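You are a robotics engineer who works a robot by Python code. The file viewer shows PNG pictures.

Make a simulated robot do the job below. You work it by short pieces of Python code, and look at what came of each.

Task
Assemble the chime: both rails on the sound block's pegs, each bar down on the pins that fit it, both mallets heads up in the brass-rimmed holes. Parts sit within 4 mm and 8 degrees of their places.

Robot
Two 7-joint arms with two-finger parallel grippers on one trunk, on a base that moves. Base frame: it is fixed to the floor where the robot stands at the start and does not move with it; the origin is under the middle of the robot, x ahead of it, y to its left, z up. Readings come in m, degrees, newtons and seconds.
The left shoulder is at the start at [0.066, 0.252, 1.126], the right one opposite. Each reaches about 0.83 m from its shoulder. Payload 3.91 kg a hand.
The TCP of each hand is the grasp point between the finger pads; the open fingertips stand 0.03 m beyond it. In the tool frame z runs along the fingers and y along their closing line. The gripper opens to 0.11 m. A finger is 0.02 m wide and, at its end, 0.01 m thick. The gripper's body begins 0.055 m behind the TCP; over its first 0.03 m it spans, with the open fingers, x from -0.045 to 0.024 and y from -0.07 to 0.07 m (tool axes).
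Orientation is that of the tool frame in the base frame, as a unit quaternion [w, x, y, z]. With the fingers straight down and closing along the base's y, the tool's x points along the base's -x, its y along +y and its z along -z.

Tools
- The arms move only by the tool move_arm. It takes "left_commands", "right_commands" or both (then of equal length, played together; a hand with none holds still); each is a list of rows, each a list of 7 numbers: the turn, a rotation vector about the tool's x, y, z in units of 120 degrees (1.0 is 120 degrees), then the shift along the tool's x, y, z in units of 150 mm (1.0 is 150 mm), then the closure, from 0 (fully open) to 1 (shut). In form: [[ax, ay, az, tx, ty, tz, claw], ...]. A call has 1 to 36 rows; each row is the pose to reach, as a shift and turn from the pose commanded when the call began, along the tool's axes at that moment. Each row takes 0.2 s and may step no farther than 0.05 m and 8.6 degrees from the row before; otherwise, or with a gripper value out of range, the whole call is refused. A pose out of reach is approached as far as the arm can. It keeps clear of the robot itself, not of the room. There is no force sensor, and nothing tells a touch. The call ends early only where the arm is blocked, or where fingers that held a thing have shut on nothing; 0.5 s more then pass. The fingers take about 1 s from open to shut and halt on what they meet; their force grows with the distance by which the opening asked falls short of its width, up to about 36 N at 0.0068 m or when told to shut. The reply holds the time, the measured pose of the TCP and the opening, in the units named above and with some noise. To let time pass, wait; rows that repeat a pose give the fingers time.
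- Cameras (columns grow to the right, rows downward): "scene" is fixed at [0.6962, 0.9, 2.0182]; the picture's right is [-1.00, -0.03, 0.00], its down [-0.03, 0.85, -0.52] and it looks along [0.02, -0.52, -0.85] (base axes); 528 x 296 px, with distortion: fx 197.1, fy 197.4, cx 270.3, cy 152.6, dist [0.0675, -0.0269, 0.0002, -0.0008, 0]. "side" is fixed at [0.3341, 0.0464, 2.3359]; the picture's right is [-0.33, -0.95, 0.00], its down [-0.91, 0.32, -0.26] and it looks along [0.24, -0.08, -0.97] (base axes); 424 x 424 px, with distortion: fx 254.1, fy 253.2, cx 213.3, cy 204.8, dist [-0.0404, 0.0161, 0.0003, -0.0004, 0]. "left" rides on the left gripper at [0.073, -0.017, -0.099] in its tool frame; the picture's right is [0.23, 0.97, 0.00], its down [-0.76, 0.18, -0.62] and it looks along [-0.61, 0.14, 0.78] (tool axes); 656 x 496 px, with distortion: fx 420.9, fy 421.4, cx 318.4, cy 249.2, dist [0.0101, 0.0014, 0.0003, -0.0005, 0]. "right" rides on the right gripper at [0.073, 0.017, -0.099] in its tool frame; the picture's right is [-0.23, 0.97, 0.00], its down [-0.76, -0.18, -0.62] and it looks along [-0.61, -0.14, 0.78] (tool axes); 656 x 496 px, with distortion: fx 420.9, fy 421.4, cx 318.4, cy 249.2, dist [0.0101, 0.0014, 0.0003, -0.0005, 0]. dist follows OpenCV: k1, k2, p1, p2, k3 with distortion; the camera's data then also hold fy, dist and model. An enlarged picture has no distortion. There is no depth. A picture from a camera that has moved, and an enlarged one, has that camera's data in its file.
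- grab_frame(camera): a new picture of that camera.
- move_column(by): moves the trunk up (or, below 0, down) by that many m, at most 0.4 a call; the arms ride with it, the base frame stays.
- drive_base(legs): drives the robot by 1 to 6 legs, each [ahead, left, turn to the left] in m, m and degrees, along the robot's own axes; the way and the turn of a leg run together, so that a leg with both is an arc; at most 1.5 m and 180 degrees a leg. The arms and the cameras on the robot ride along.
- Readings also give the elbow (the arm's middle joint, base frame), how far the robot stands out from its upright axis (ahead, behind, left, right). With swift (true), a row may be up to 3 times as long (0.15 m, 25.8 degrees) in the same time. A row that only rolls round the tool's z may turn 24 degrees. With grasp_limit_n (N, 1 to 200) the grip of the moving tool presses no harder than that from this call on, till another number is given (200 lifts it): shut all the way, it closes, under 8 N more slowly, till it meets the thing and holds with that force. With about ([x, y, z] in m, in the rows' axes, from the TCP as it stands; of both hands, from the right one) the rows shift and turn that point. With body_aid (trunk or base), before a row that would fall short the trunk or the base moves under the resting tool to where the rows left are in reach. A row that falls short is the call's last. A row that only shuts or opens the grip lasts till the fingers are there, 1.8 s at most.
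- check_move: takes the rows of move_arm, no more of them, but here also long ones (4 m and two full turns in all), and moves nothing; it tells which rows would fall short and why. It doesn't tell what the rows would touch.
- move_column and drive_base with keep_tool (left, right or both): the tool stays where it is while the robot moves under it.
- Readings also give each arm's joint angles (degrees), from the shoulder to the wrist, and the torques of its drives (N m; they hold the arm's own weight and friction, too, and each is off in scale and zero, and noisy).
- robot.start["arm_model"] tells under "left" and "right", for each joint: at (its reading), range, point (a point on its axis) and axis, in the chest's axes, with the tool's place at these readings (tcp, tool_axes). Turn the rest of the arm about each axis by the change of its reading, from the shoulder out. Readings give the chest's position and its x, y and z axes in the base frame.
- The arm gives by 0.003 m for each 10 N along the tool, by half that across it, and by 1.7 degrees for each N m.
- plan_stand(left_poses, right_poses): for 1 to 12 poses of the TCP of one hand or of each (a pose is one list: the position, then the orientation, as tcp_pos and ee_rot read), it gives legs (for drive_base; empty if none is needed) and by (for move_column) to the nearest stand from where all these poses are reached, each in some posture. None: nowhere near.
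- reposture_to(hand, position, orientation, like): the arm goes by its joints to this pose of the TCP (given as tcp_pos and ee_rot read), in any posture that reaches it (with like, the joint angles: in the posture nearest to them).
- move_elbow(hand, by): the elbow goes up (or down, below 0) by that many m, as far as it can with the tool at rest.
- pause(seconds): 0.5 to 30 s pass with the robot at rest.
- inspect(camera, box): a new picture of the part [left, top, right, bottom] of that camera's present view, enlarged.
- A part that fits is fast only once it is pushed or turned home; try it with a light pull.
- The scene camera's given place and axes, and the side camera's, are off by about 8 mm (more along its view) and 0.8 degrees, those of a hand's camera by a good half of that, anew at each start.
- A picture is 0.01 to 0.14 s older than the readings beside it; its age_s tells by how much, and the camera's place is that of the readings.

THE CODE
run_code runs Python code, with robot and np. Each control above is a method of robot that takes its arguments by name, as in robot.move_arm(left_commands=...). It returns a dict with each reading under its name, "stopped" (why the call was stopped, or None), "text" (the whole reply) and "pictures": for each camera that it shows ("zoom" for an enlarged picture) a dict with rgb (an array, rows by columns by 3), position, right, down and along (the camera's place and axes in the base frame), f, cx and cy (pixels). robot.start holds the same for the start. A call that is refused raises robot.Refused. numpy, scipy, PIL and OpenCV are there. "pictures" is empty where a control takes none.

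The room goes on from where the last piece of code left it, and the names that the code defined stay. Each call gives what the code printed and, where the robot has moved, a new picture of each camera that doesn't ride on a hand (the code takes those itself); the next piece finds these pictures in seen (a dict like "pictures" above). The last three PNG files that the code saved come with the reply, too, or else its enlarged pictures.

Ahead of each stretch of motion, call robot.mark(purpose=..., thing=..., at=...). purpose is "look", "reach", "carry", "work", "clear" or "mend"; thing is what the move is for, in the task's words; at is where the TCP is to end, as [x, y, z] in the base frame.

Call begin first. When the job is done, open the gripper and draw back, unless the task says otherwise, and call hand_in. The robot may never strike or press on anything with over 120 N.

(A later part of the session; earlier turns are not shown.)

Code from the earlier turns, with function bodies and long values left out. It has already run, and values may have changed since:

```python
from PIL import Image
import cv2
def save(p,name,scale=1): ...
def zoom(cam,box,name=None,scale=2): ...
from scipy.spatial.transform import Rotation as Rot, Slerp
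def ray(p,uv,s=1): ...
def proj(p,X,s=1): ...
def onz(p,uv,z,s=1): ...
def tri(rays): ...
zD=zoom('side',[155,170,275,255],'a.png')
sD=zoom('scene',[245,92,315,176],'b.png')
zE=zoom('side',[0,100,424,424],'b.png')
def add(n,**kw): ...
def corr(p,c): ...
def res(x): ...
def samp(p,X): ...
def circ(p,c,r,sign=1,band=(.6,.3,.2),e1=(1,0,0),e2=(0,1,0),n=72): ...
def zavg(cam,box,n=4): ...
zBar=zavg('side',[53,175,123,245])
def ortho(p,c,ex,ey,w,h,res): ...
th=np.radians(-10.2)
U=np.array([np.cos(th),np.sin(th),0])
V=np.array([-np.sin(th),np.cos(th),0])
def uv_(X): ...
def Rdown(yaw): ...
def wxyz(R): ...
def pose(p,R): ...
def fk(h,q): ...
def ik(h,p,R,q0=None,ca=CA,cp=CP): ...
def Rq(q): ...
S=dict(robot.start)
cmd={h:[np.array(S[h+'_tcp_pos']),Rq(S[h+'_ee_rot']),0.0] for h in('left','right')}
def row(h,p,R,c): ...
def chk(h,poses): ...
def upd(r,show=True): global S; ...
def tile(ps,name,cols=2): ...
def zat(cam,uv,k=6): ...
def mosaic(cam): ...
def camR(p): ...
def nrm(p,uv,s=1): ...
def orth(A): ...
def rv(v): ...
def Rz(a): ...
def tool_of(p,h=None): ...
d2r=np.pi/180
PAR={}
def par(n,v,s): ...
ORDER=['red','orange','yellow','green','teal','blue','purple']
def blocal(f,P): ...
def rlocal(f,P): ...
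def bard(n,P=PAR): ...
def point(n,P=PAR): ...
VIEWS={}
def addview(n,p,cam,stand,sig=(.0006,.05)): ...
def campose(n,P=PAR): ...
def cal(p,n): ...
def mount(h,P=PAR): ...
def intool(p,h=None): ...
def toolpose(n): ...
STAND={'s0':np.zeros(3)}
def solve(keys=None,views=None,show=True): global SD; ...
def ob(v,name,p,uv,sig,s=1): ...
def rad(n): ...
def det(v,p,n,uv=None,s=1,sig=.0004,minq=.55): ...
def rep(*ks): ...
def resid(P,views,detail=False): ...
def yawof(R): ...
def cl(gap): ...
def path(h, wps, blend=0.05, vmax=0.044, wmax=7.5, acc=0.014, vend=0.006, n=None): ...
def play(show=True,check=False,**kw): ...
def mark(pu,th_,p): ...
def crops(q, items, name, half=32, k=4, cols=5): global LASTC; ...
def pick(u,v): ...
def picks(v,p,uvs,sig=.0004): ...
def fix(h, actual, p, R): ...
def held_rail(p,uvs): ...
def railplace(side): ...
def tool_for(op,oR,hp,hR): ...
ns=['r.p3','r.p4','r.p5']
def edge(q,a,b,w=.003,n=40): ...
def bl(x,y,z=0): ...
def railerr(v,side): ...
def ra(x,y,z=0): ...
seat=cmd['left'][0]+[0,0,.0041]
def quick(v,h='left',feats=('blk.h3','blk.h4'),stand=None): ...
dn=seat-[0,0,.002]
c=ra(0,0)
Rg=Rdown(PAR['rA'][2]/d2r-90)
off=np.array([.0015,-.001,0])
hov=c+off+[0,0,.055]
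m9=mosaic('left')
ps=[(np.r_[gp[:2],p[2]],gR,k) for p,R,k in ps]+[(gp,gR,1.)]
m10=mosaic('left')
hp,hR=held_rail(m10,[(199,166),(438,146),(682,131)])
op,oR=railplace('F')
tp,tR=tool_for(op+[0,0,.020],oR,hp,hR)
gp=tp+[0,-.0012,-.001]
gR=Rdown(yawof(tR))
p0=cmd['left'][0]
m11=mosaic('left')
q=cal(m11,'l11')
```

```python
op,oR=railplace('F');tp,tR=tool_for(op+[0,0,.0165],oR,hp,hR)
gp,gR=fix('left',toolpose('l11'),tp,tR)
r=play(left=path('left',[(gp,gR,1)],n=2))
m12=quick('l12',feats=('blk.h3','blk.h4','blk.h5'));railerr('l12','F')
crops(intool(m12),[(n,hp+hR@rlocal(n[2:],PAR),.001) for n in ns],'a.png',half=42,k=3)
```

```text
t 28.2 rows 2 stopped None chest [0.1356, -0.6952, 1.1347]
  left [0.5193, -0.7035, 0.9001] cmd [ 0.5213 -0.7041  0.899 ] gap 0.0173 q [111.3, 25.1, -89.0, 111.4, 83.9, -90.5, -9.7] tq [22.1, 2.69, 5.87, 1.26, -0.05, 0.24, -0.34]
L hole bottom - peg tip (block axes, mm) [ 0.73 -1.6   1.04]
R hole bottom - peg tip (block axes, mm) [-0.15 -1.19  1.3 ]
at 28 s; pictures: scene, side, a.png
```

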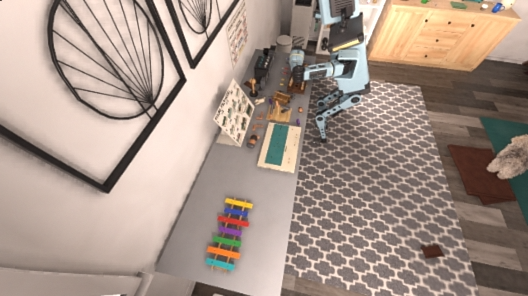

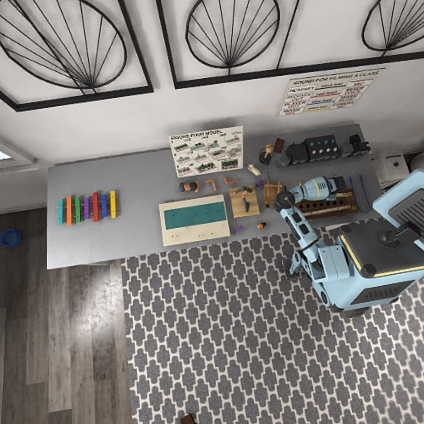

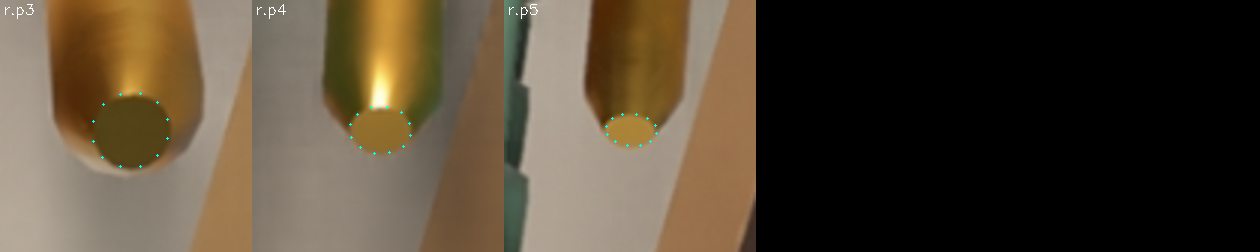

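```python
op,oR=railplace('F');tp,tR=tool_for(op+[0,0,-.0025],oR,hp,hR)
gp,_=fix('left',toolpose('l12'),tp,tR);p0,gR,_=cmd['left'];gp[:2]=p0[:2]+.7*(gp[:2]-p0[:2])
def sink(h,gp,gR,fr=(0.02,.15,.4,.7,.92,1)):
    z0=cmd[h][0][2];return [(np.r_[gp[:2],z0+(gp[2]-z0)*f],gR,cmd[h][2]) for f in fr]
mark('work','far rail onto its pegs',gp)
r=play(left=sink('left',gp,gR))
m13=quick('l13',feats=('blk.h3','blk.h4','blk.h5'));railerr('l13','F')
crops(intool(m13),[(n,hp+hR@rlocal(n[2:],PAR),.001) for n in ns],'a.png',half=42,k=3)
save(m13,'b.png',2/3);save(zat('right',(620,95),4),'c.png')
```

```text
t 29.7 rows 6 stopped None chest [0.1347, -0.6968, 1.1363]
  left [0.52, -0.7006, 0.8833] cmd [ 0.5213 -0.7032  0.8797] gap 0.0173 q [110.4, 25.3, -91.1, 110.9, 82.5, -88.5, -10.1] tq [20.0, 3.36, 4.9, 0.62, -0.35, 0.24, -0.42]
L hole bottom - peg tip (block axes, mm) [ -0.06   0.33 -15.85]
R hole bottom - peg tip (block axes, mm) [ -0.29   0.69 -16.04]
at 30 s; pictures: scene, side, a.png, b.png, c.png
```

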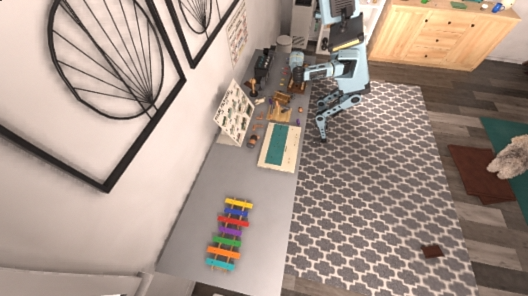

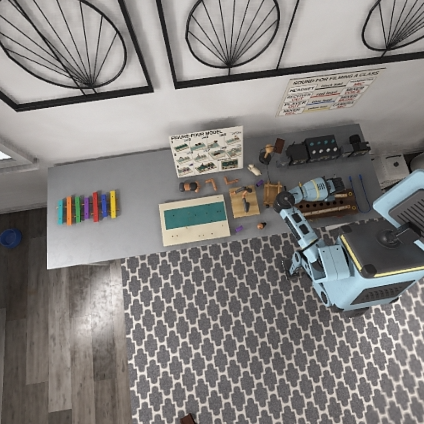

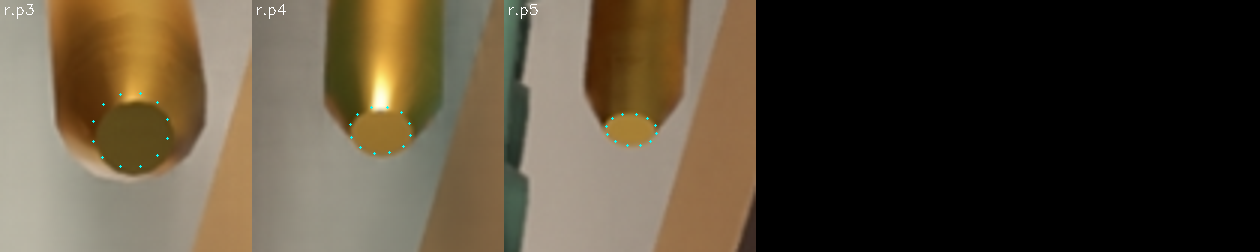

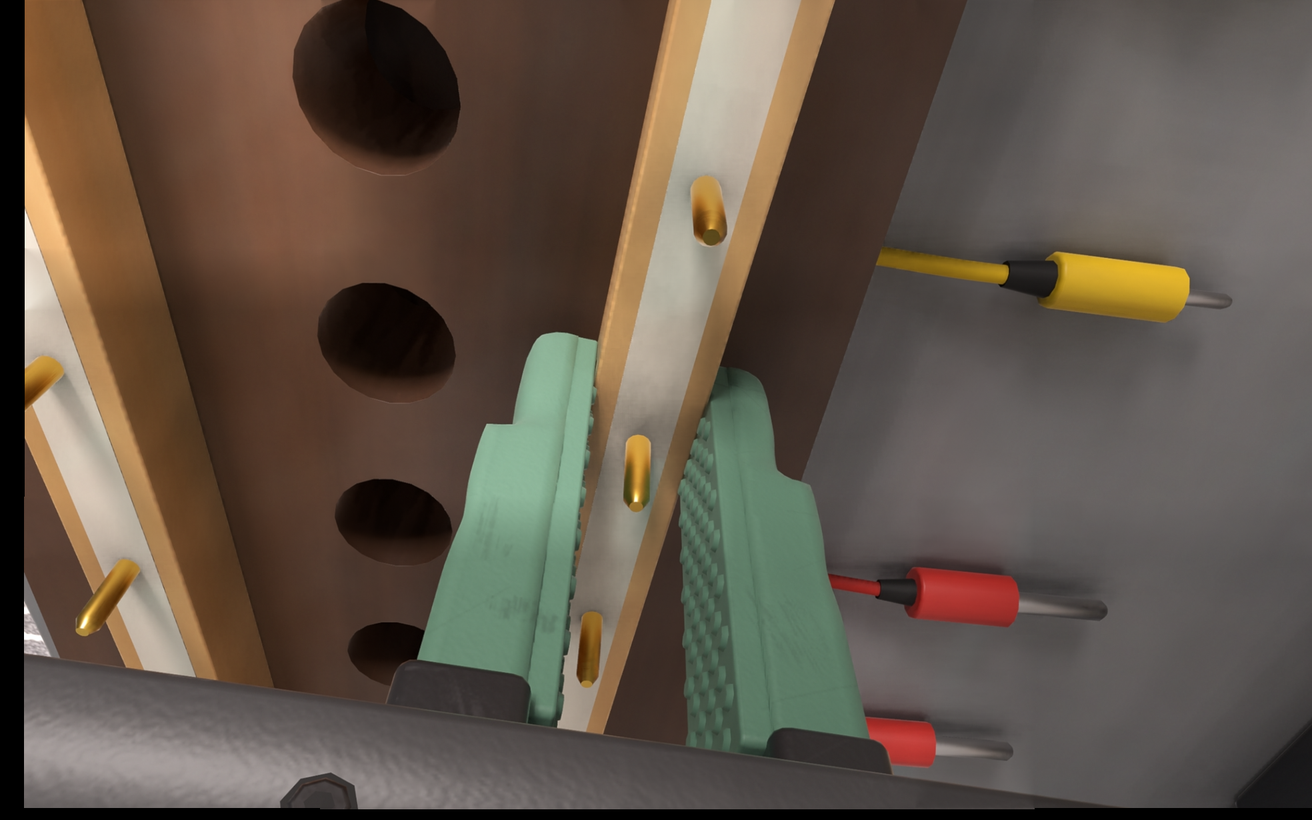

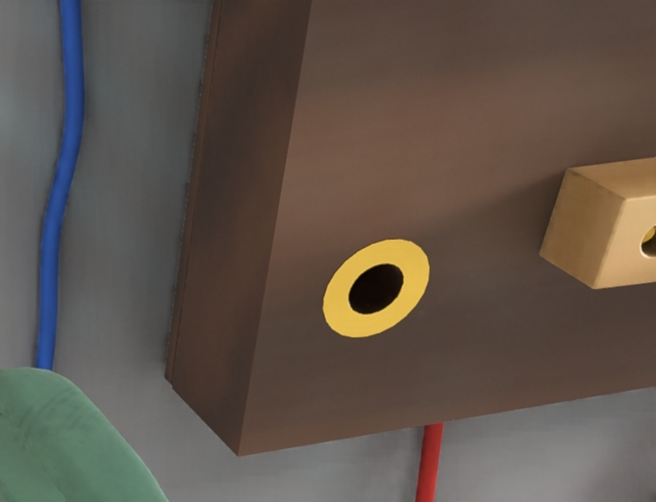

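```python
tp,tR=toolpose('l13');par('rF',[*(tp+tR@hp),np.arctan2((tR@hR)[1,0],(tR@hR)[0,0])],[.0006,.0006,.0003,.002])
op,oR=railplace('N');par('rN',[*op,np.arctan2(oR[1,0],oR[0,0])],[.0006,.0006,.0003,.002])
q=cal(zBar,'side');cb=np.r_[PAR['purple'][:2],PAR['zs'][1]]
Image.fromarray(ortho(q,cb,U,V,.44,.24,.0004)).save('a.png')
sBar=zavg('scene',[200,192,260,276]);Image.fromarray(ortho(cal(sBar,'scene'),cb,U,V,.44,.24,.0004)).save('b.png')
for n in ORDER: print(n,uv_(np.r_[PAR[n][:2],0]),PAR[n][2]/d2r)
for a,b in(((643,272),(505,68)),((645,412),(592,117)),((626,250),(472,88)),((535,291),(459,181))): print(uv_(tri([ray(cal(zD,'side'),a,2),ray(cal(sD,'scene'),b,2)])[0]))
print('poster',uv_(tri([ray(cal(zE,'side'),(339,268),2),ray(cal(sD,'scene'),(59,192),2)])[0]),uv_(tri([ray(cal(zD,'side'),(163,175),2),ray(cal(sD,'scene'),(249,378),2)])[0]))
for seed in([115,20,-85,100,90,-95,70],[115,20,-85,100,90,-95,-70]):
    print(ik('right',[.48,-.1,1.03],Rdown(0),seed),ik('left',[.48,.1,1.03],Rdown(0),seed))
```

```text
red [0.7961 0.7703 0.    ] -10.2355281875288
orange [0.7959 0.9346 0.    ] -10.272954312131521
yellow [0.796  0.6604 0.    ] -11.196800968090061
green [0.7959 0.8798 0.    ] -9.362160186076746
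teal [0.7959 0.9896 0.    ] -11.162043454403733
blue [0.796  0.7154 0.    ] -9.088835934487633
purple [0.796  0.8251 0.    ] -11.21239313559564
[ 0.7174 -0.1474  0.9317]
[ 0.6122 -0.1345  0.8906]
[ 0.7512 -0.1436  0.897 ]
[ 0.7499 -0.0709  0.8209]
poster [1.061  0.2393 1.0644] [0.9101 0.2404 0.8128]
(array([135.,  28., -96., 102., 105., -89.,  72.]), 0.0, array([ 0.359, -0.384,  1.216])) (array([135.,  28., -96., 102., 105., -89.,  72.]), 0.0, array([0.359, 0.384, 1.216]))
(array([135.,  28., -96., 102., 105., -89.,  72.]), 0.0, array([ 0.359, -0.384,  1.216])) (array([135.,  28., -96., 102., 105., -89.,  72.]), 0.0, array([0.359, 0.384, 1.216]))
at 30 s; pictures: a.png, b.png
```

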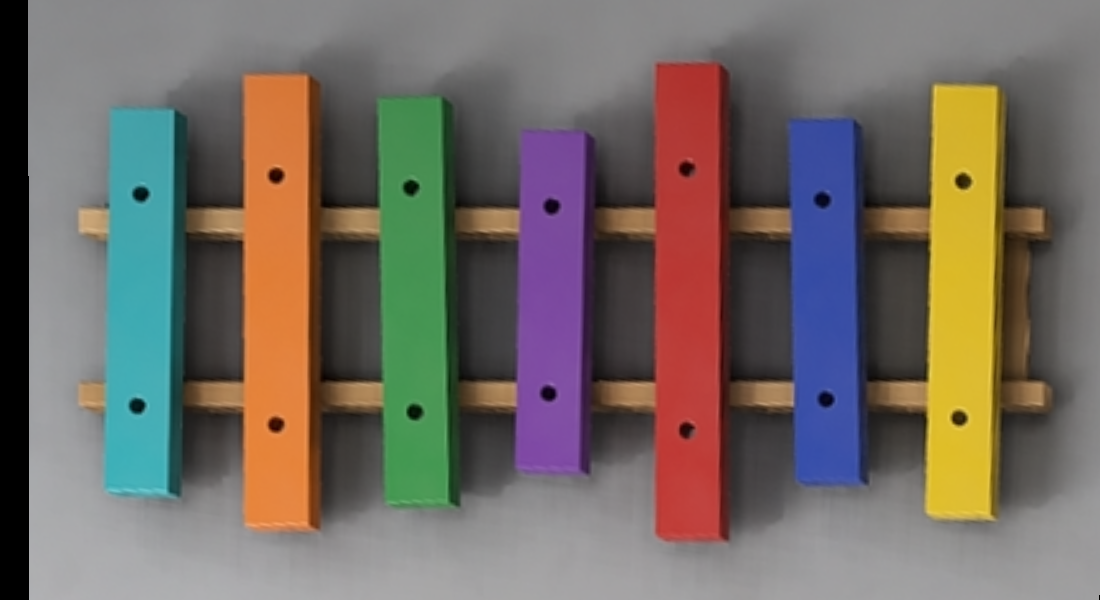

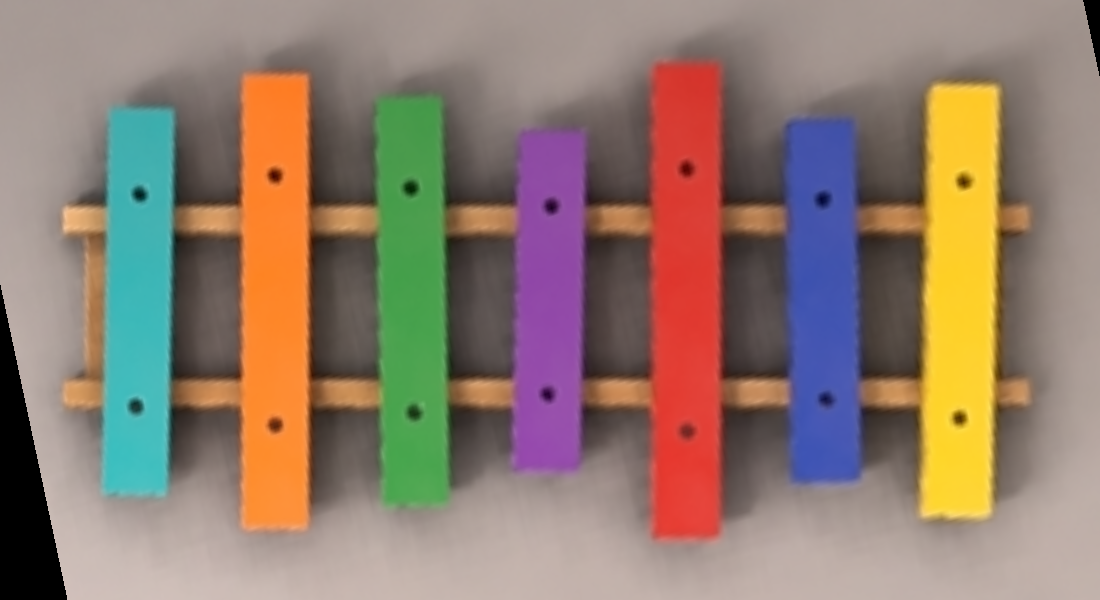

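```python
def base_pose():
    ca=np.array(S['chest axes']);h=np.arctan2(-ca[1][0],ca[1][1]);return np.r_[S['robot x, y, heading'][:2],0],h
def rf(x,y,z): b,h=base_pose();return b+Rz(h)@np.array([x,y,z])
p0,R0,_=cmd['left'];hd=base_pose()[1]/d2r;print(hd)
cp_=rf(.42,.10,1.02)
mark('clear','far rail',cp_)
r=play(left=[(p0,R0,cl(.038))]);
r=play(left=path('left',[(p0+[0,0,.05],R0,cl(.038)),(cp_,Rdown(hd),cl(.038))],blend=.02))
rp=rf(.42,-.10,1.02)
mark('reach','bars',rp)
r=robot.reposture_to(hand='right',position=[float(x) for x in rp],orientation=[float(x) for x in wxyz(Rdown(hd))],like=[float(x) for x in S['left_joint angles']]);upd(r)
cmd['right']=[rp,Rdown(hd),0.]
m14=mosaic('left');m14r=mosaic('right');save(m14,'a.png',2/3);save(m14r,'b.png',2/3)
```

```text
-10.212093472266222
t 30.4 rows 1 stopped None chest [0.1351, -0.6969, 1.1362]
  left [0.5199, -0.7016, 0.8792] cmd [ 0.5213 -0.7032  0.8797] gap 0.0383 q [110.1, 25.2, -91.3, 110.7, 82.2, -88.3, -10.2] tq [22.24, 3.65, 5.47, 2.02, 0.0, 0.28, -0.32]
t 34.2 rows 17 stopped None chest [0.1332, -0.6955, 1.1371]
  left [0.5168, -0.6625, 1.0213] cmd [ 0.5184 -0.6644  1.02  ] gap 0.0383 q [122.7, 31.5, -81.2, 115.3, 99.1, -98.3, 84.9] tq [21.92, 3.73, 5.52, 0.11, 0.04, 0.19, -0.43]
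time: 38.3
left_tcp_pos: [0.5167, -0.6624, 1.0213]
left_ee_rot: [-0.001, 0.089, 0.996, -0.001]
left_finger_gap: 0.0383
left_joint angles: [124.1, 31.7, -82.1, 115.3, 99.9, -97.6, 84.7]
left_joint torques: [21.18, 3.47, 5.17, 0.57, -0.06, 0.34, -0.36]
left_elbow: [0.5141, -0.3558, 1.164]
right_tcp_pos: [0.4838, -0.861, 1.02]
right_ee_rot: [-0.002, 0.091, 0.996, 0.0]
right_finger_gap: 0.1101
right_joint angles: [121.0, 31.0, -78.7, 114.9, 98.4, -100.6, 85.1]
right_joint torques: [14.2, -0.28, 8.62, -1.4, -0.13, -0.03, 0.03]
right_elbow: [0.3752, -1.1432, 1.1479]
trunk travel left (down, up): [-0.39, 0.124]
robot x, y, heading: [0.0873, -0.6885, -10.5]
stands out: [0.47, 0.294, 0.466, 0.464]
chest position: [0.1338, -0.696, 1.1349]
chest axes: [[0.8715, -0.157, -0.4646], [0.1773, 0.9842, 0.0001], [0.4572, -0.0824, 0.8855]]
at 38 s; pictures: scene, side, a.png, b.png
```

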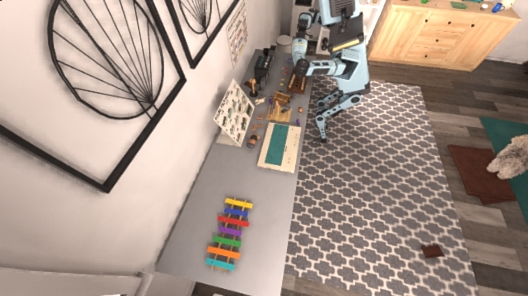

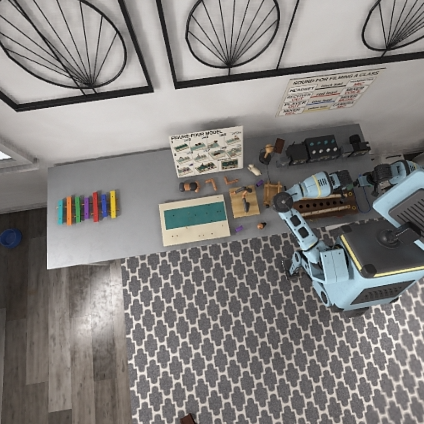

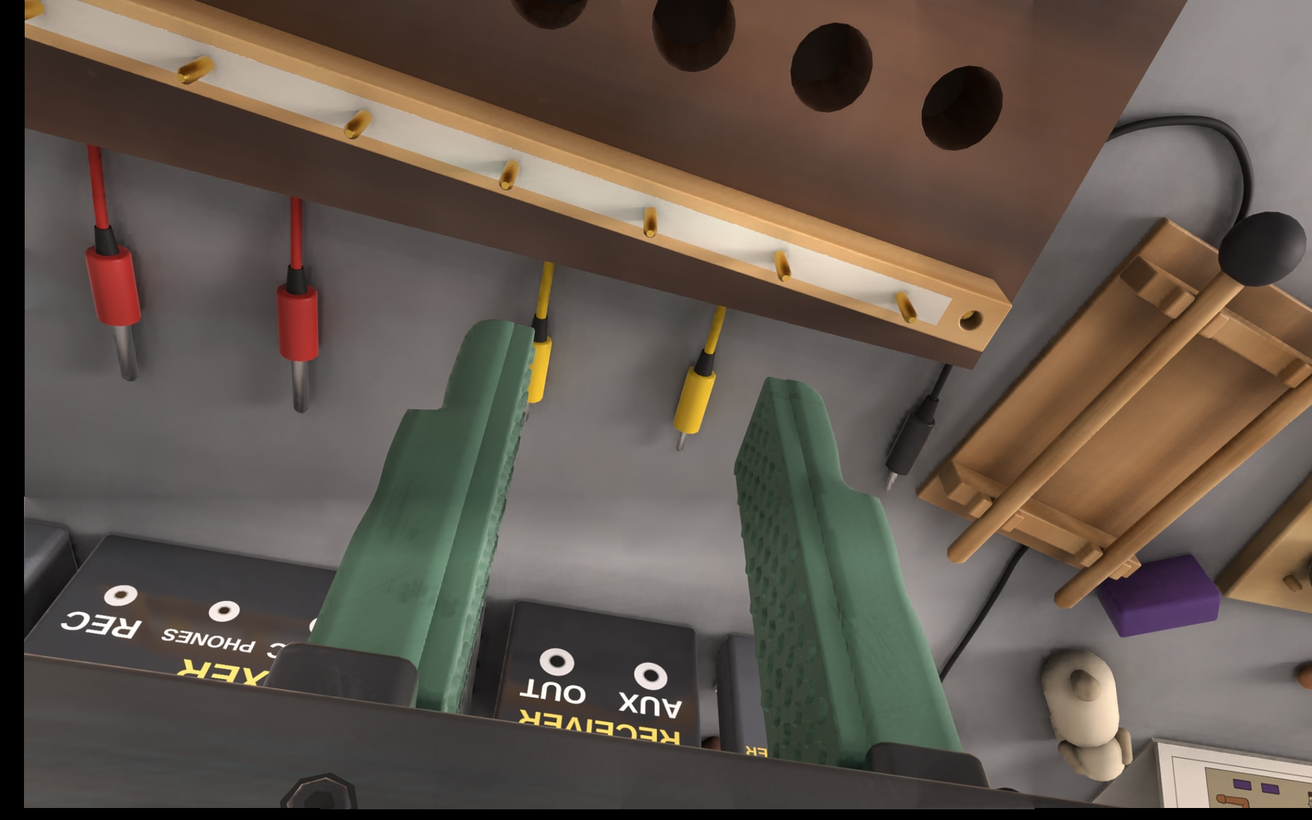

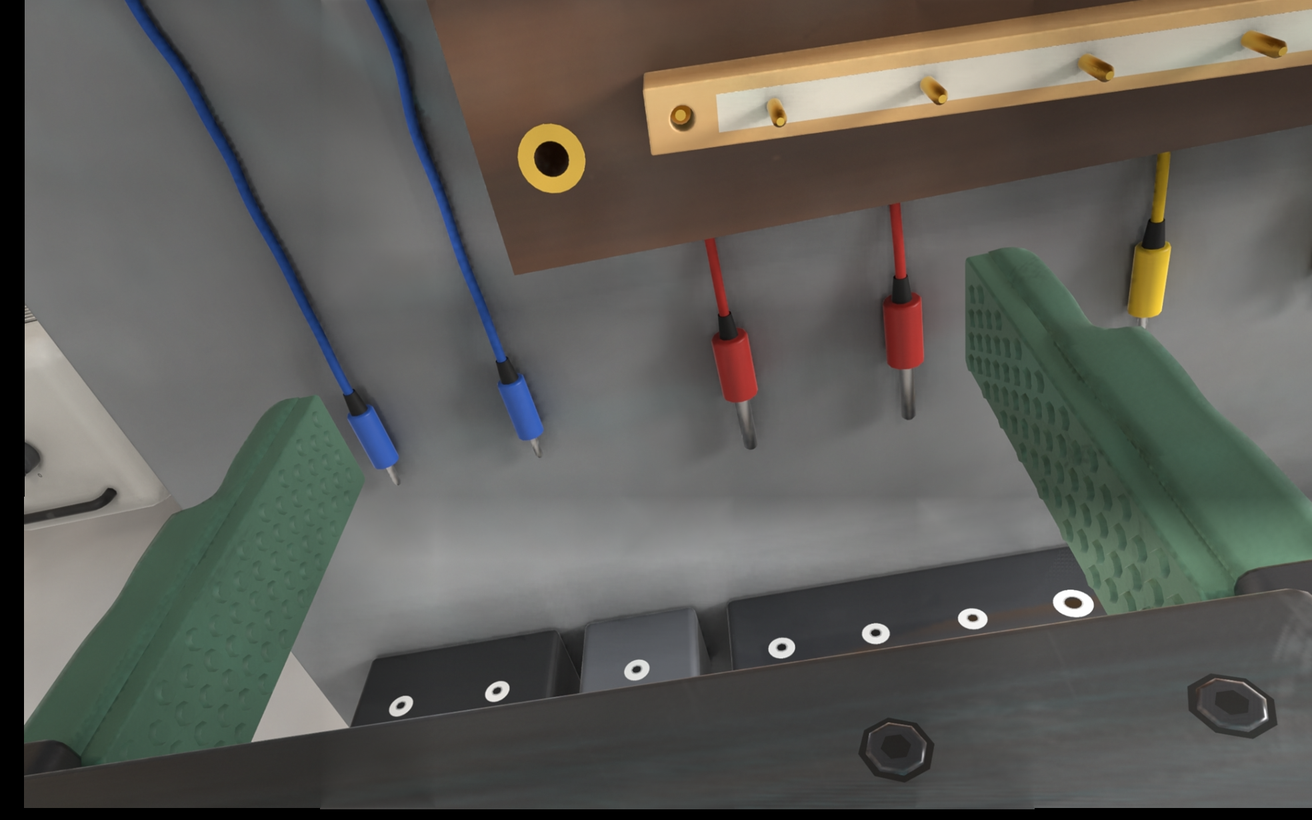

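```python
addview('l14',m14,'left',None);addview('r14',m14r,'right',None)
for n in('blk.h1','blk.h2','blk.h3'): det('l14',m14,n)
det('r14',m14r,'blk.bF',(551,158),2/3)
ob('r14','rF.p7',m14r,(780,122),.002,2/3);ob('r14','rF.p4',m14r,(1282,51),.002,2/3)
solve(['vl14','vr14'],['l14','r14'])
def crops(items,name,half=42,k=3,cols=5):
    out=[];org=[]
    for v,m,n in items:
        q=cal(m,v);X=point(n);r=rad(n)[0]
        uv=proj(q,X)[0];l,t=int(uv[0])-half,int(uv[1])-half;org.append(((v,m,n),(l,t)))
        im=np.array(Image.fromarray(q['rgb'].astype('uint8')).crop((l,t,l+2*half,t+2*half)).resize((2*half*k,)*2,Image.BICUBIC))
        a=np.linspace(0,2*np.pi,12,endpoint=False)
        for u,w in (proj(q,X+r*np.c_[np.cos(a),np.sin(a),0*a])-[l,t]+.5)*k-.5: cv2.circle(im,(int(round(u)),int(round(w))),1,(0,255,255),-1)
        cv2.putText(im,v+' '+n,(3,14),0,.5,(255,255,255),1);out.append(im)
    tile(out,name,cols)
    global LASTC; LASTC=(org,half,k,cols)
def picks(uvs,sig=.0004):
    for u in uvs:
        (v,m,n),uv=pick(*u);ob(v,n,m,uv,sig)
crops([('l14',m14,'rF.p%d'%i) for i in range(1,7)]+[('r14',m14r,'rF.p%d'%i) for i in range(4,8)]+[('r14',m14r,'blk.pFR'),('r14',m14r,'rF.R'),('l11',m11,'rN.p4'),('l11',m11,'rN.p5'),('l13',m13,'rN.p5')],'a.png')
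```

```text
cost 4.6
l14 3 rms mm 0.06 max 0.09 blk.h3 (array([ 0.06, -0.91,  0.37]), array([-0.017, -0.006, -0.03 ]))
r14 3 rms mm 0.28 max 0.40 rF.p4 (array([ 0.64,  0.  , -0.44]), array([-0.006, -0.018,  0.014]))
at 38 s; pictures: a.png
```

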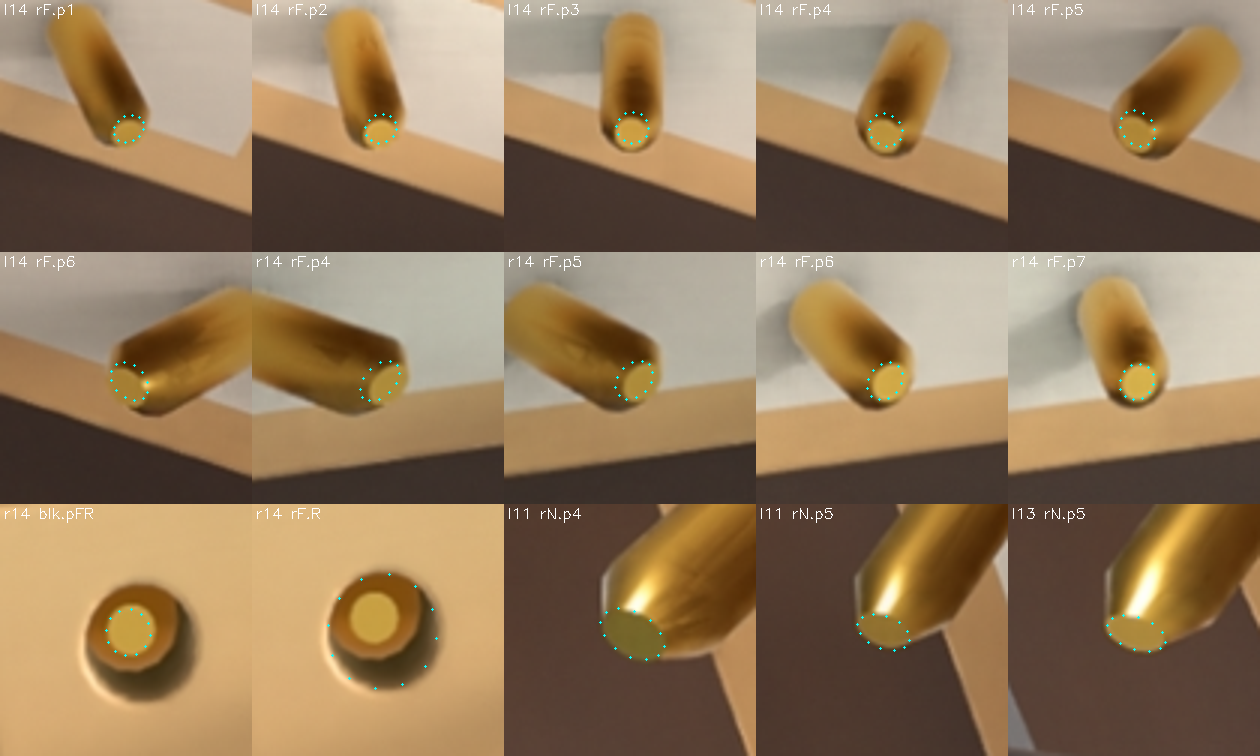

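```python
picks([(127,133),(379,134),(631,134),(883,135),(1134,134),(125,385),(386,383),(639,381),(890,381),(1138,382),(131,630),(633,634),(883,631),(1137,634)])
solve();rep('left','right','tipz','blk','bshape','rshape','rF','rN')
def drive(u,v,purpose,thing):
    b,h=base_pose();t=u*U+v*V;dh=th-h
    if abs(dh)<.4*d2r: dh=0
    d=Rz(-h-dh/2)@(t-b);print('leg',d[:2],dh/d2r)
    loc={k:(Rz(-h)@(cmd[k][0]-b),Rot.from_matrix(Rz(-h))*cmd[k][1]) for k in cmd}
    mark(purpose,thing,t+Rz(h+dh)@loc['left'][0])
    r=robot.drive_base(legs=[[float(d[0]),float(d[1]),float(dh/d2r)]]);upd(r,False)
    b,h=base_pose()
    for k in cmd: cmd[k][0]=b+Rz(h)@loc[k][0];cmd[k][1]=Rot.from_matrix(Rz(h))*loc[k][1];print(k,r[k+'_tcp_pos'],cmd[k][0],r[k+'_finger_gap'])
    print('t',r['time'],r['stopped'],uv_(b),h/d2r)
    global CUR
    CUR='s%d'%(len(STAND)+1);STAND[CUR]=b.copy()
drive(.25,.832,'reach','teal and purple bars')
def look(h):
    v=h[0]+str(len(VIEWS)+10);m=mosaic(h);addview(v,m,h,CUR);m['v']=v;return m
ml=look('left');mr=look('right');save(ml,'a.png',2/3);save(mr,'b.png',2/3)
```

```text
cost 37.3
l8 2 rms mm 0.03 max 0.03 blk.h4 (array([0.23, 0.13, 0.61]), array([-0.   , -0.008, -0.01 ]))
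l9 5 rms mm 0.05 max 0.11 mixFL (array([ 0.36, -0.07, -0.43]), array([ 0.008, -0.007, -0.015]))
l11 5 rms mm 0.04 max 0.06 blk.h4 (array([-0.2 ,  0.27,  0.33]), array([0.006, 0.014, 0.04 ]))
l12 3 rms mm 0.04 max 0.06 blk.h4 (array([-1.37, -0.02, -0.3 ]), array([-0.   ,  0.017, -0.016]))
l13 4 rms mm 0.02 max 0.04 blk.h5 (array([-0.21, -0.07,  0.48]), array([-0.022,  0.003, -0.035]))
l14 9 rms mm 0.06 max 0.08 blk.h3 (array([-0.01, -0.79,  0.25]), array([ 0.   , -0.008, -0.033]))
r14 6 rms mm 0.05 max 0.08 rF.p6 (array([ 0.56, -0.07, -0.36]), array([ 0.004, -0.011,  0.004]))
left [0.00294, -0.00376, 0.00041, -0.00443, -0.00096, -0.00038] +- [0.0002 0.0003 0.0004 0.001  0.0011 0.001 ]
right [0.00333, -0.00051, 0.00056, -0.00767, -0.0008, -0.00169] +- [0.0003 0.0005 0.0005 0.0022 0.0017 0.0012]
tipz [0.02708] +- [0.0005]
blk [0.47541, -0.6931, 0.84719, -0.21497] +- [0.0002 0.0002 0.0004 0.001 ]
bshape [0.0419, 0.04491, -0.19374, 0.05392, 0.03599, 0.15143, 0.01582] +- [0.0001 0.0001 0.0002 0.0002 0.0001 0.0002 0.0003]
rshape [0.15159, 0.04194, 0.0162] +- [0.0002 0.0001 0.0002]
rF [0.51953, -0.70227, 0.86711, -0.27592] +- [0.0002 0.0002 0.0003 0.001 ]
rN [0.43149, -0.68347, 0.86713, -0.15692] +- [0.0003 0.0003 0.0003 0.0015]
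leg [0.0418 1.4942] 0.0
left [0.8199, 0.8041, 1.0215] [0.8168 0.8033 1.02  ] 0.0383
right [0.7856, 0.6051, 1.0206] [0.7826 0.6063 1.02  ] 0.1101
t 51.4 None [0.2423 0.8326 0.    ] -9.845682408468585
at 51 s; pictures: scene, side, a.png, b.png
```

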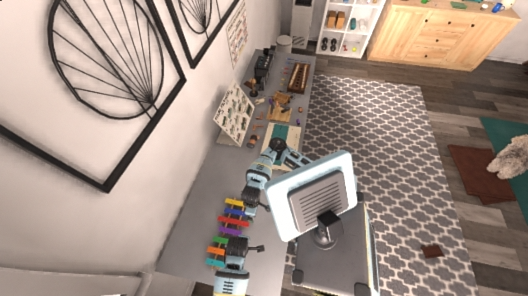

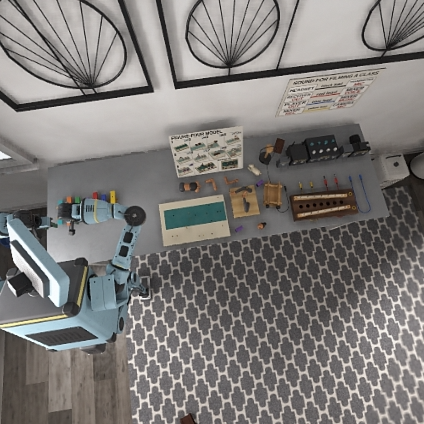

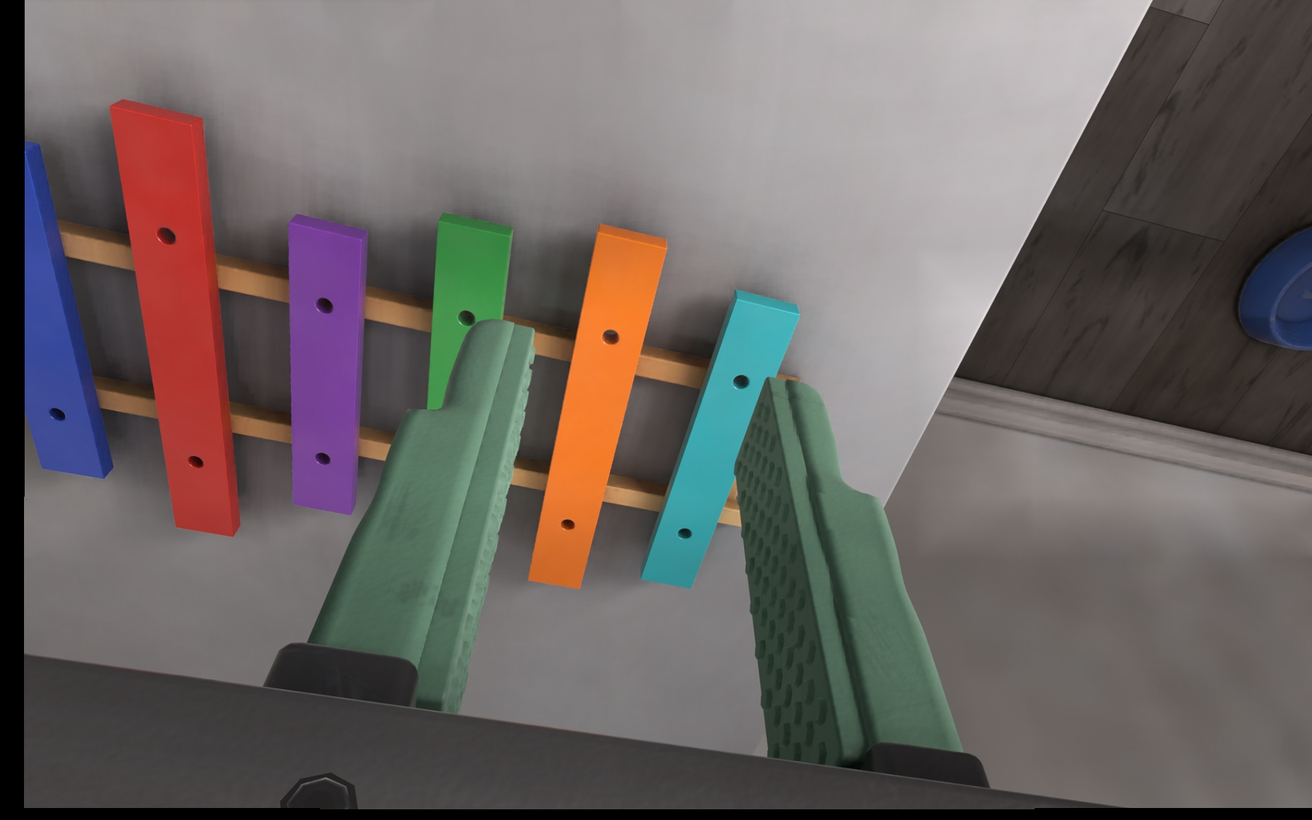

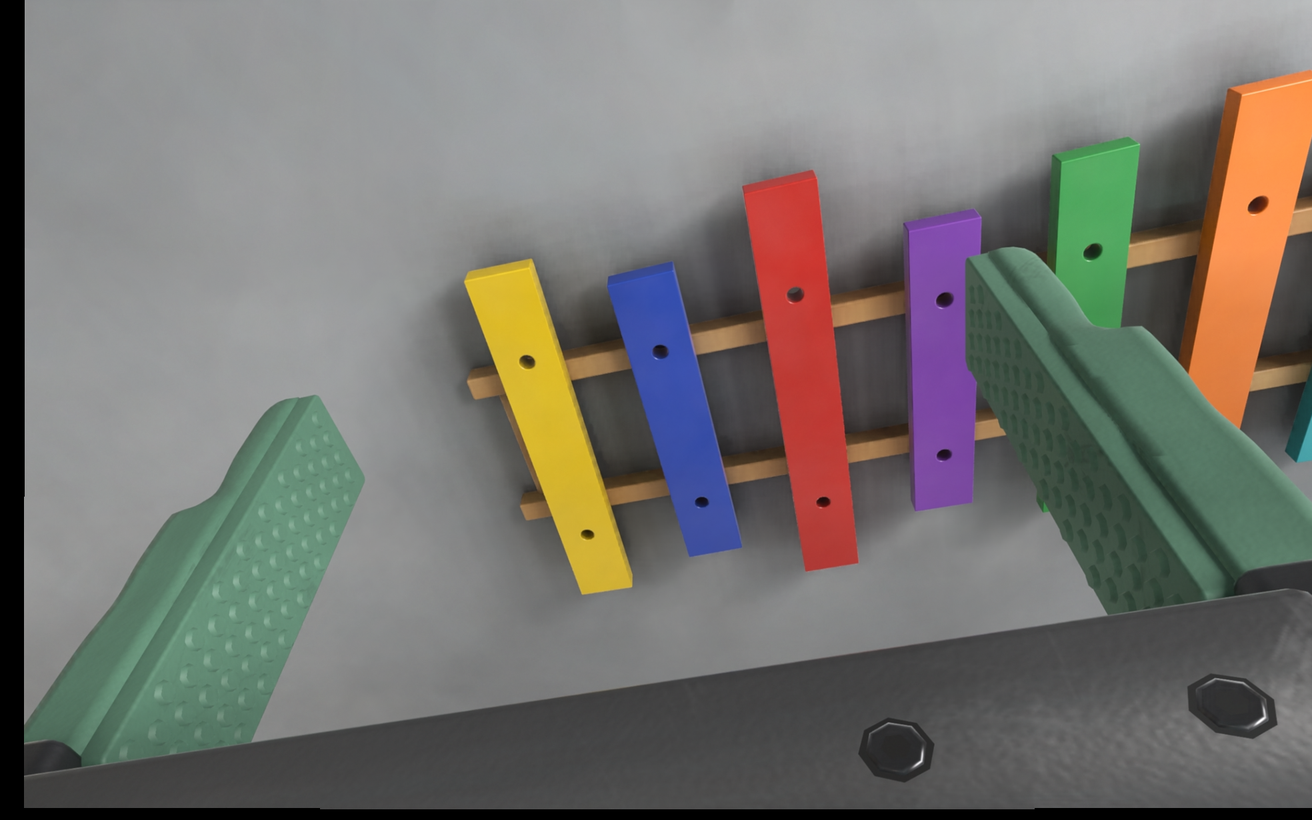

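```python
for n,uv in {'red.1':(166,236),'red.0':(196,462),'purple.1':(324,305),'purple.0':(322,459),'green.1':(466,318),'orange.1':(610,337),'orange.0':(568,524),'teal.1':(741,382),'teal.0':(685,533),'blue.0':(57,414)}.items(): print(n,det(ml['v'],ml,n,uv,2/3),point(n))
for n,uv in {'red.1':(795,295),'red.0':(823,502),'purple.1':(944,299),'purple.0':(944,455),'green.1':(1093,251),'orange.1':(1258,204),'blue.1':(660,351),'blue.0':(702,502),'yellow.1':(527,362),'yellow.0':(587,534)}.items(): print(n,det(mr['v'],mr,n,uv,2/3))
solve();rep('left','right',CUR,'zs','barshape',*ORDER)
def bp(n,x=0,y=0,z=0): return np.r_[PAR[n][:2],PAR['zs'][1]]+Rz(PAR[n][2])@np.array([x,y,z])
q=cal(ml,ml['v'])
print(edge(q,bp('orange',-.03,.013),bp('orange',.03,.013)),edge(q,bp('orange',-.03,-.013),bp('orange',.03,-.013)))
zz=np.arange(.004,-.026,-.0001);xx=np.arange(-.05,.05,.0001)
ims=[]
for n in('blue','red'):
    X=bp(n,0,.013)+zz[:,None,None]*np.array([0,0,1.])+xx[None,:,None]*Rz(PAR[n][2])[:,0];ims.append(np.nan_to_num(samp(q,X)))
tile(ims,'a.png',1)
```

```text
red.1 (array([0.87  , 0.6295, 0.817 ]), np.float64(0.00321351155348363), 0.9027777777777778) [0.8679 0.6268 0.817 ]
red.0 (array([0.974 , 0.6108, 0.817 ]), np.float64(0.003154394521008798), 0.9027777777777778) [0.9708 0.6083 0.817 ]
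purple.1 (array([0.8947, 0.6821, 0.817 ]), np.float64(0.0032021215129726523), 0.8888888888888888) [0.8922 0.6787 0.817 ]
purple.0 (array([0.9689, 0.6673, 0.817 ]), np.float64(0.003179616452948534), 0.9166666666666666) [0.9655 0.6642 0.817 ]
green.1 (array([0.8969, 0.7366, 0.817 ]), np.float64(0.0032533133629031354), 0.9027777777777778) [0.8942 0.7326 0.817 ]
orange.1 (array([0.9018, 0.7929, 0.817 ]), np.float64(0.0032823085278497017), 0.9444444444444444) [0.8991 0.7881 0.817 ]
orange.0 (array([1.001, 0.775, 0.817]), np.float64(0.0032207105698459676), 0.875) [0.9971 0.7704 0.817 ]
teal.1 (array([0.9192, 0.8469, 0.817 ]), np.float64(0.0033038352681059083), 0.9722222222222222) [0.9163 0.8415 0.817 ]
teal.0 (array([1.0033, 0.8302, 0.817 ]), np.float64(0.0032150456814701257), 0.9444444444444444) [0.9994 0.8251 0.817 ]
blue.0 (array([0.952 , 0.5591, 0.817 ]), np.float64(0.003158305012841006), 0.8611111111111112) [0.9489 0.5572 0.817 ]
red.1 (array([0.8703, 0.631 , 0.817 ]), np.float64(0.0032357575276778677), 0.8055555555555556)
red.0 (array([0.9744, 0.6122, 0.817 ]), np.float64(0.0031227572860023684), 0.8472222222222222)
purple.1 (array([0.895 , 0.6837, 0.817 ]), np.float64(0.0032664674384705102), 0.8888888888888888)
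purple.0 (array([0.9692, 0.6689, 0.817 ]), np.float64(0.0031876190424802173), 0.8472222222222222)
green.1 (array([0.8971, 0.7383, 0.817 ]), np.float64(0.0033709744182966834), 0.9444444444444444)
orange.1 (array([0.902 , 0.7946, 0.817 ]), np.float64(0.003363489059272836), 1.0)
blue.1 (array([0.8727, 0.5734, 0.817 ]), np.float64(0.0032200083958271127), 0.8472222222222222)
blue.0 (array([0.9524, 0.5604, 0.817 ]), np.float64(0.003124686774378885), 0.9027777777777778)
yellow.1 (array([0.8558, 0.5215, 0.817 ]), np.float64(0.0032371334196461253), 0.9861111111111112)
yellow.0 (array([0.9497, 0.503 , 0.817 ]), np.float64(0.0031636915055232974), 0.9583333333333334)
cost 40.9
l11 5 rms mm 0.04 max 0.06 blk.h4 (array([-0.22,  0.27,  0.33]), array([0.007, 0.014, 0.039]))
l12 3 rms mm 0.04 max 0.06 blk.h4 (array([-1.39, -0.03, -0.31]), array([-0.   ,  0.017, -0.017]))
l13 4 rms mm 0.02 max 0.04 blk.h5 (array([-0.24, -0.08,  0.47]), array([-0.022,  0.003, -0.035]))
l14 9 rms mm 0.06 max 0.09 blk.h3 (array([-0.  , -0.75,  0.27]), array([ 0.004, -0.009, -0.035]))
r14 6 rms mm 0.05 max 0.09 rF.p6 (array([ 0.5 , -0.09, -0.3 ]), array([ 0.005, -0.012,  0.009]))
l30 10 rms mm 0.03 max 0.05 orange.0 (array([-0.03, -0.1 , -0.05]), array([-0.02 ,  0.006,  0.009]))
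r31 10 rms mm 0.03 max 0.05 red.0 (array([ 0.  , -0.01, -0.27]), array([ 0.003,  0.001, -0.005]))
left [0.003, -0.00378, 0.00035, -0.00456, -0.00121, -0.00051] +- [0.0002 0.0003 0.0004 0.0009 0.0009 0.0008]
right [0.00331, -0.00057, 0.00059, -0.00792, -0.00076, -0.00147] +- [0.0003 0.0004 0.0004 0.0016 0.0014 0.001 ]
s2 [-0.00084, -0.0029, -0.00013] +- [0.0015 0.0019 0.0012]
zs [0.82119, 0.82015] +- [0.0004 0.0009]
barshape [0.08973, 0.00496] +- [0.0002 0.    ]
red [0.91922, 0.61883, -0.17854] +- [0.0015 0.0017 0.0017]
orange [0.94824, 0.78093, -0.17918] +- [0.0016 0.002  0.0022]
yellow [0.89978, 0.5107, -0.19532] +- [0.0014 0.0015 0.0023]
green [0.93854, 0.72684, -0.16293] +- [0.0016 0.0019 0.0038]
teal [0.95796, 0.83498, -0.19633] +- [0.0017 0.0021 0.0026]
blue [0.90952, 0.56476, -0.16063] +- [0.0014 0.0016 0.0024]
purple [0.92886, 0.67285, -0.1962] +- [0.0015 0.0018 0.0021]
(np.float64(0.06), np.float64(-0.005), np.float64(1.0)) (np.float64(0.1), np.float64(-0.007), np.float64(1.0))
at 51 s; pictures: a.png
```

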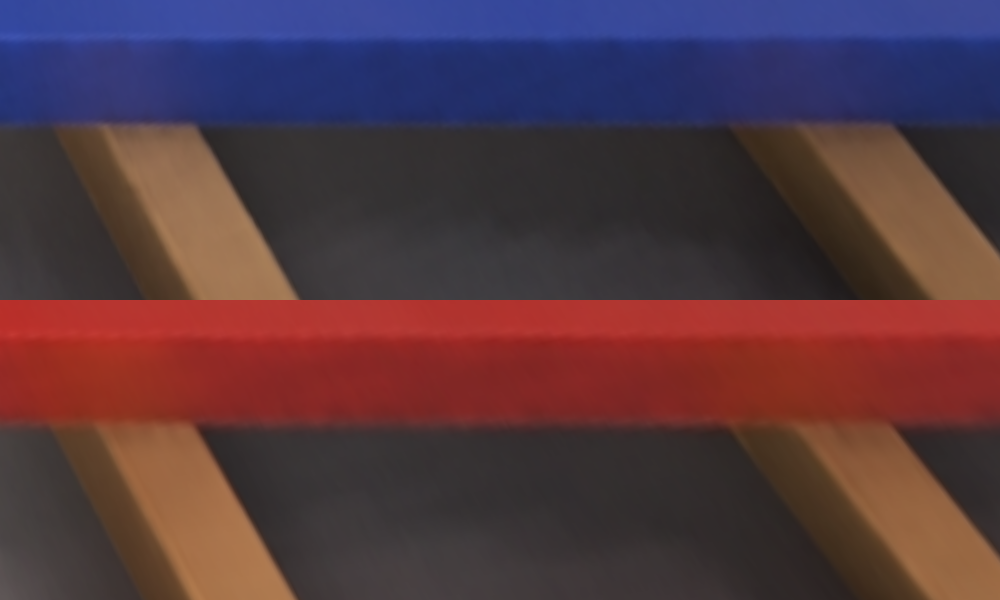

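```python
BT=.009
o1,d1=ray(cal(mr,mr['v']),(514,443),2/3)
o2=campose('side')[0];d2=cb-.1914*V-o2
A=np.array([[d1@V,-d2@V],[d1[2],-d2[2]]]);t=np.linalg.solve(A,[(o2-o1)@V,(o2-o1)[2]]);print('cross piece edge',uv_(o1+t[0]*d1),uv_(bp('yellow')))
GAP=cl(.038)
def grasp_path(h,m,n,n_rows=None):
    gp,gR=fix(h,toolpose(m['v']),bp(n,0,0,.016),Rdown(PAR[n][2]/d2r))
    return path(h,[(gp+[0,0,.075],gR,GAP),(gp,gR,GAP)],n=n_rows,blend=.04)
pL=grasp_path('left',ml,'teal');pR=grasp_path('right',mr,'purple');N=max(len(pL),len(pR))
pL=grasp_path('left',ml,'teal',N);pR=grasp_path('right',mr,'purple',N)
play(left=pL,right=pR,check=True)
z_=zoom('scene',[200,180,300,296],'a.png')
```

```text
cross piece edge [0.7957 0.6386 0.803 ] [0.7951 0.662  0.8202]
9 every row is in reach
at 51 s; pictures: scene, side, a.png
```

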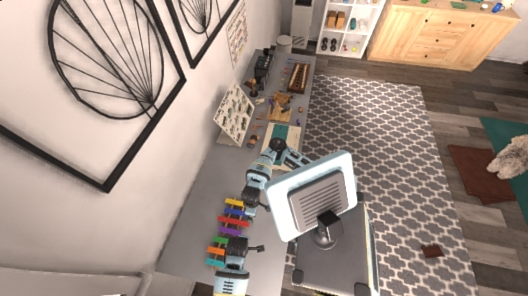

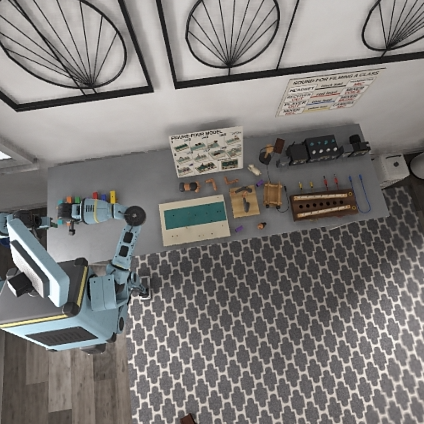

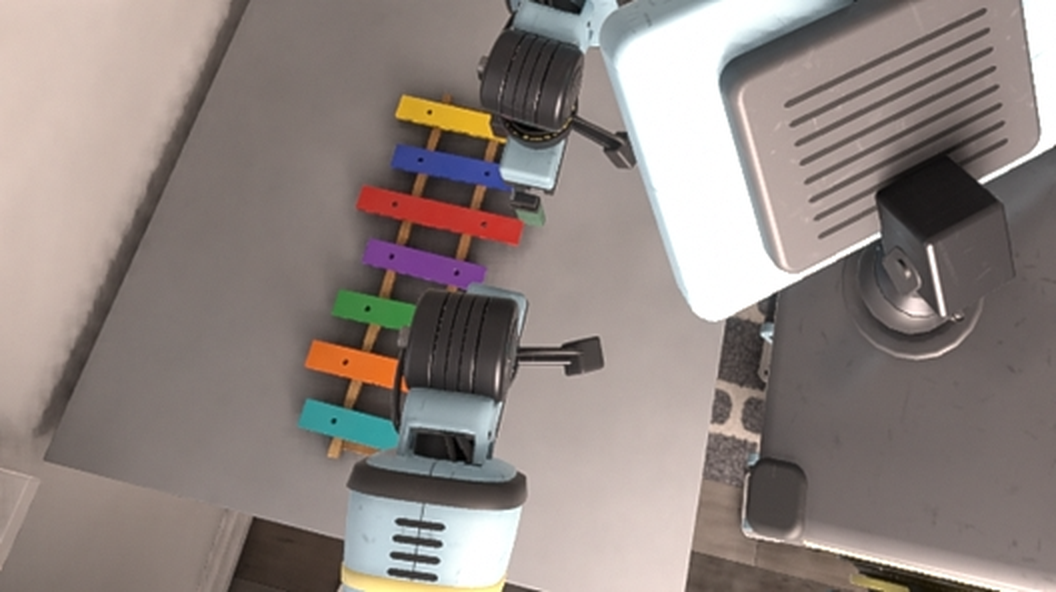

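```python
mark('reach','teal and purple bars',pL[-1][0])
r=play(left=grasp_path('left',ml,'teal',11),right=grasp_path('right',mr,'purple',11))
def finddark(m,q,X,r,win=.006):
    # darkest disc near X on its plane
    g=np.arange(-win-2*r,win+2*r,.0002);im=samp(q,X+g[:,None,None]*np.array([1,0,0])+g[None,:,None]*np.array([0,1,0]))
    im=np.where(np.isnan(im),np.nanmean(im,(0,1)),im);gy=np.stack(np.gradient(cv2.GaussianBlur(im,(0,0),1),axis=(0,1)),0);best=np.zeros(im.shape[:2])
    for a in np.linspace(0,2*np.pi,32,endpoint=False):
        e=np.sqrt(np.linalg.norm(gy[0]*np.cos(a)+gy[1]*np.sin(a),axis=-1));best+=np.roll(e,(-int(round(r/.0002*np.cos(a))),-int(round(r/.0002*np.sin(a)))),(0,1))
    best[(abs(g)>win)]=0;best[:,abs(g)>win]=0;i,j=np.unravel_index(best.argmax(),best.shape)
    return X+[g[i],g[j],0]
def det2(m,n,**k):
    q=cal(m,m['v']);return det(m['v'],m,n,proj(q,finddark(m,q,point(n),rad(n)[0]))[0],**k)
def both(a,b,name='a.png'): Image.fromarray(np.hstack([a['rgb'][:,400:1500],b['rgb'][:,400:1500]])).resize((1320,738),Image.LANCZOS).save(name)
ml=look('left');mr=look('right');both(ml,mr)
for m,n in((ml,'teal'),(mr,'purple')):
    for e in'01': det2(m,n+'.'+e)
    solve(['v'+m['v']],[m['v']]);tp,tR=toolpose(m['v']);print(n,tR.T@(bp(n)-tp),yawof(tR)-PAR[n][2]/d2r)
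```

```text
t 54.1 rows 11 stopped None chest [0.4359, 0.7685, 1.1351]
  left [0.9582, 0.8387, 0.8356] cmd [0.9565 0.8369 0.8359] gap 0.0383 q [107.0, 31.0, -91.3, 87.5, 81.2, -82.8, 55.8] tq [24.77, 4.39, 5.55, 1.91, 0.05, 0.3, -0.37]
  right [0.929, 0.6761, 0.8351] cmd [0.9266 0.6765 0.8354] gap 0.0373 q [106.0, 8.0, -90.1, 72.0, 79.6, -85.0, 66.0] tq [19.1, -1.53, 8.39, 0.43, -0.03, -0.17, 0.08]
cost 4.1
l32 2 rms mm 0.03 max 0.04 teal.0 (array([0.95, 0.74, 0.11]), array([ 0.009, -0.013,  0.038]))
teal [-0.0008  0.0002  0.0156] 0.12913233458948703
cost 4.4
r33 2 rms mm 0.04 max 0.05 purple.0 (array([ 0.2 , -1.25,  0.16]), array([-0.015, -0.009, -0.043]))
purple [-0.0009 -0.0004  0.0152] -0.12767742340021648
at 54 s; pictures: scene, side, a.png
```

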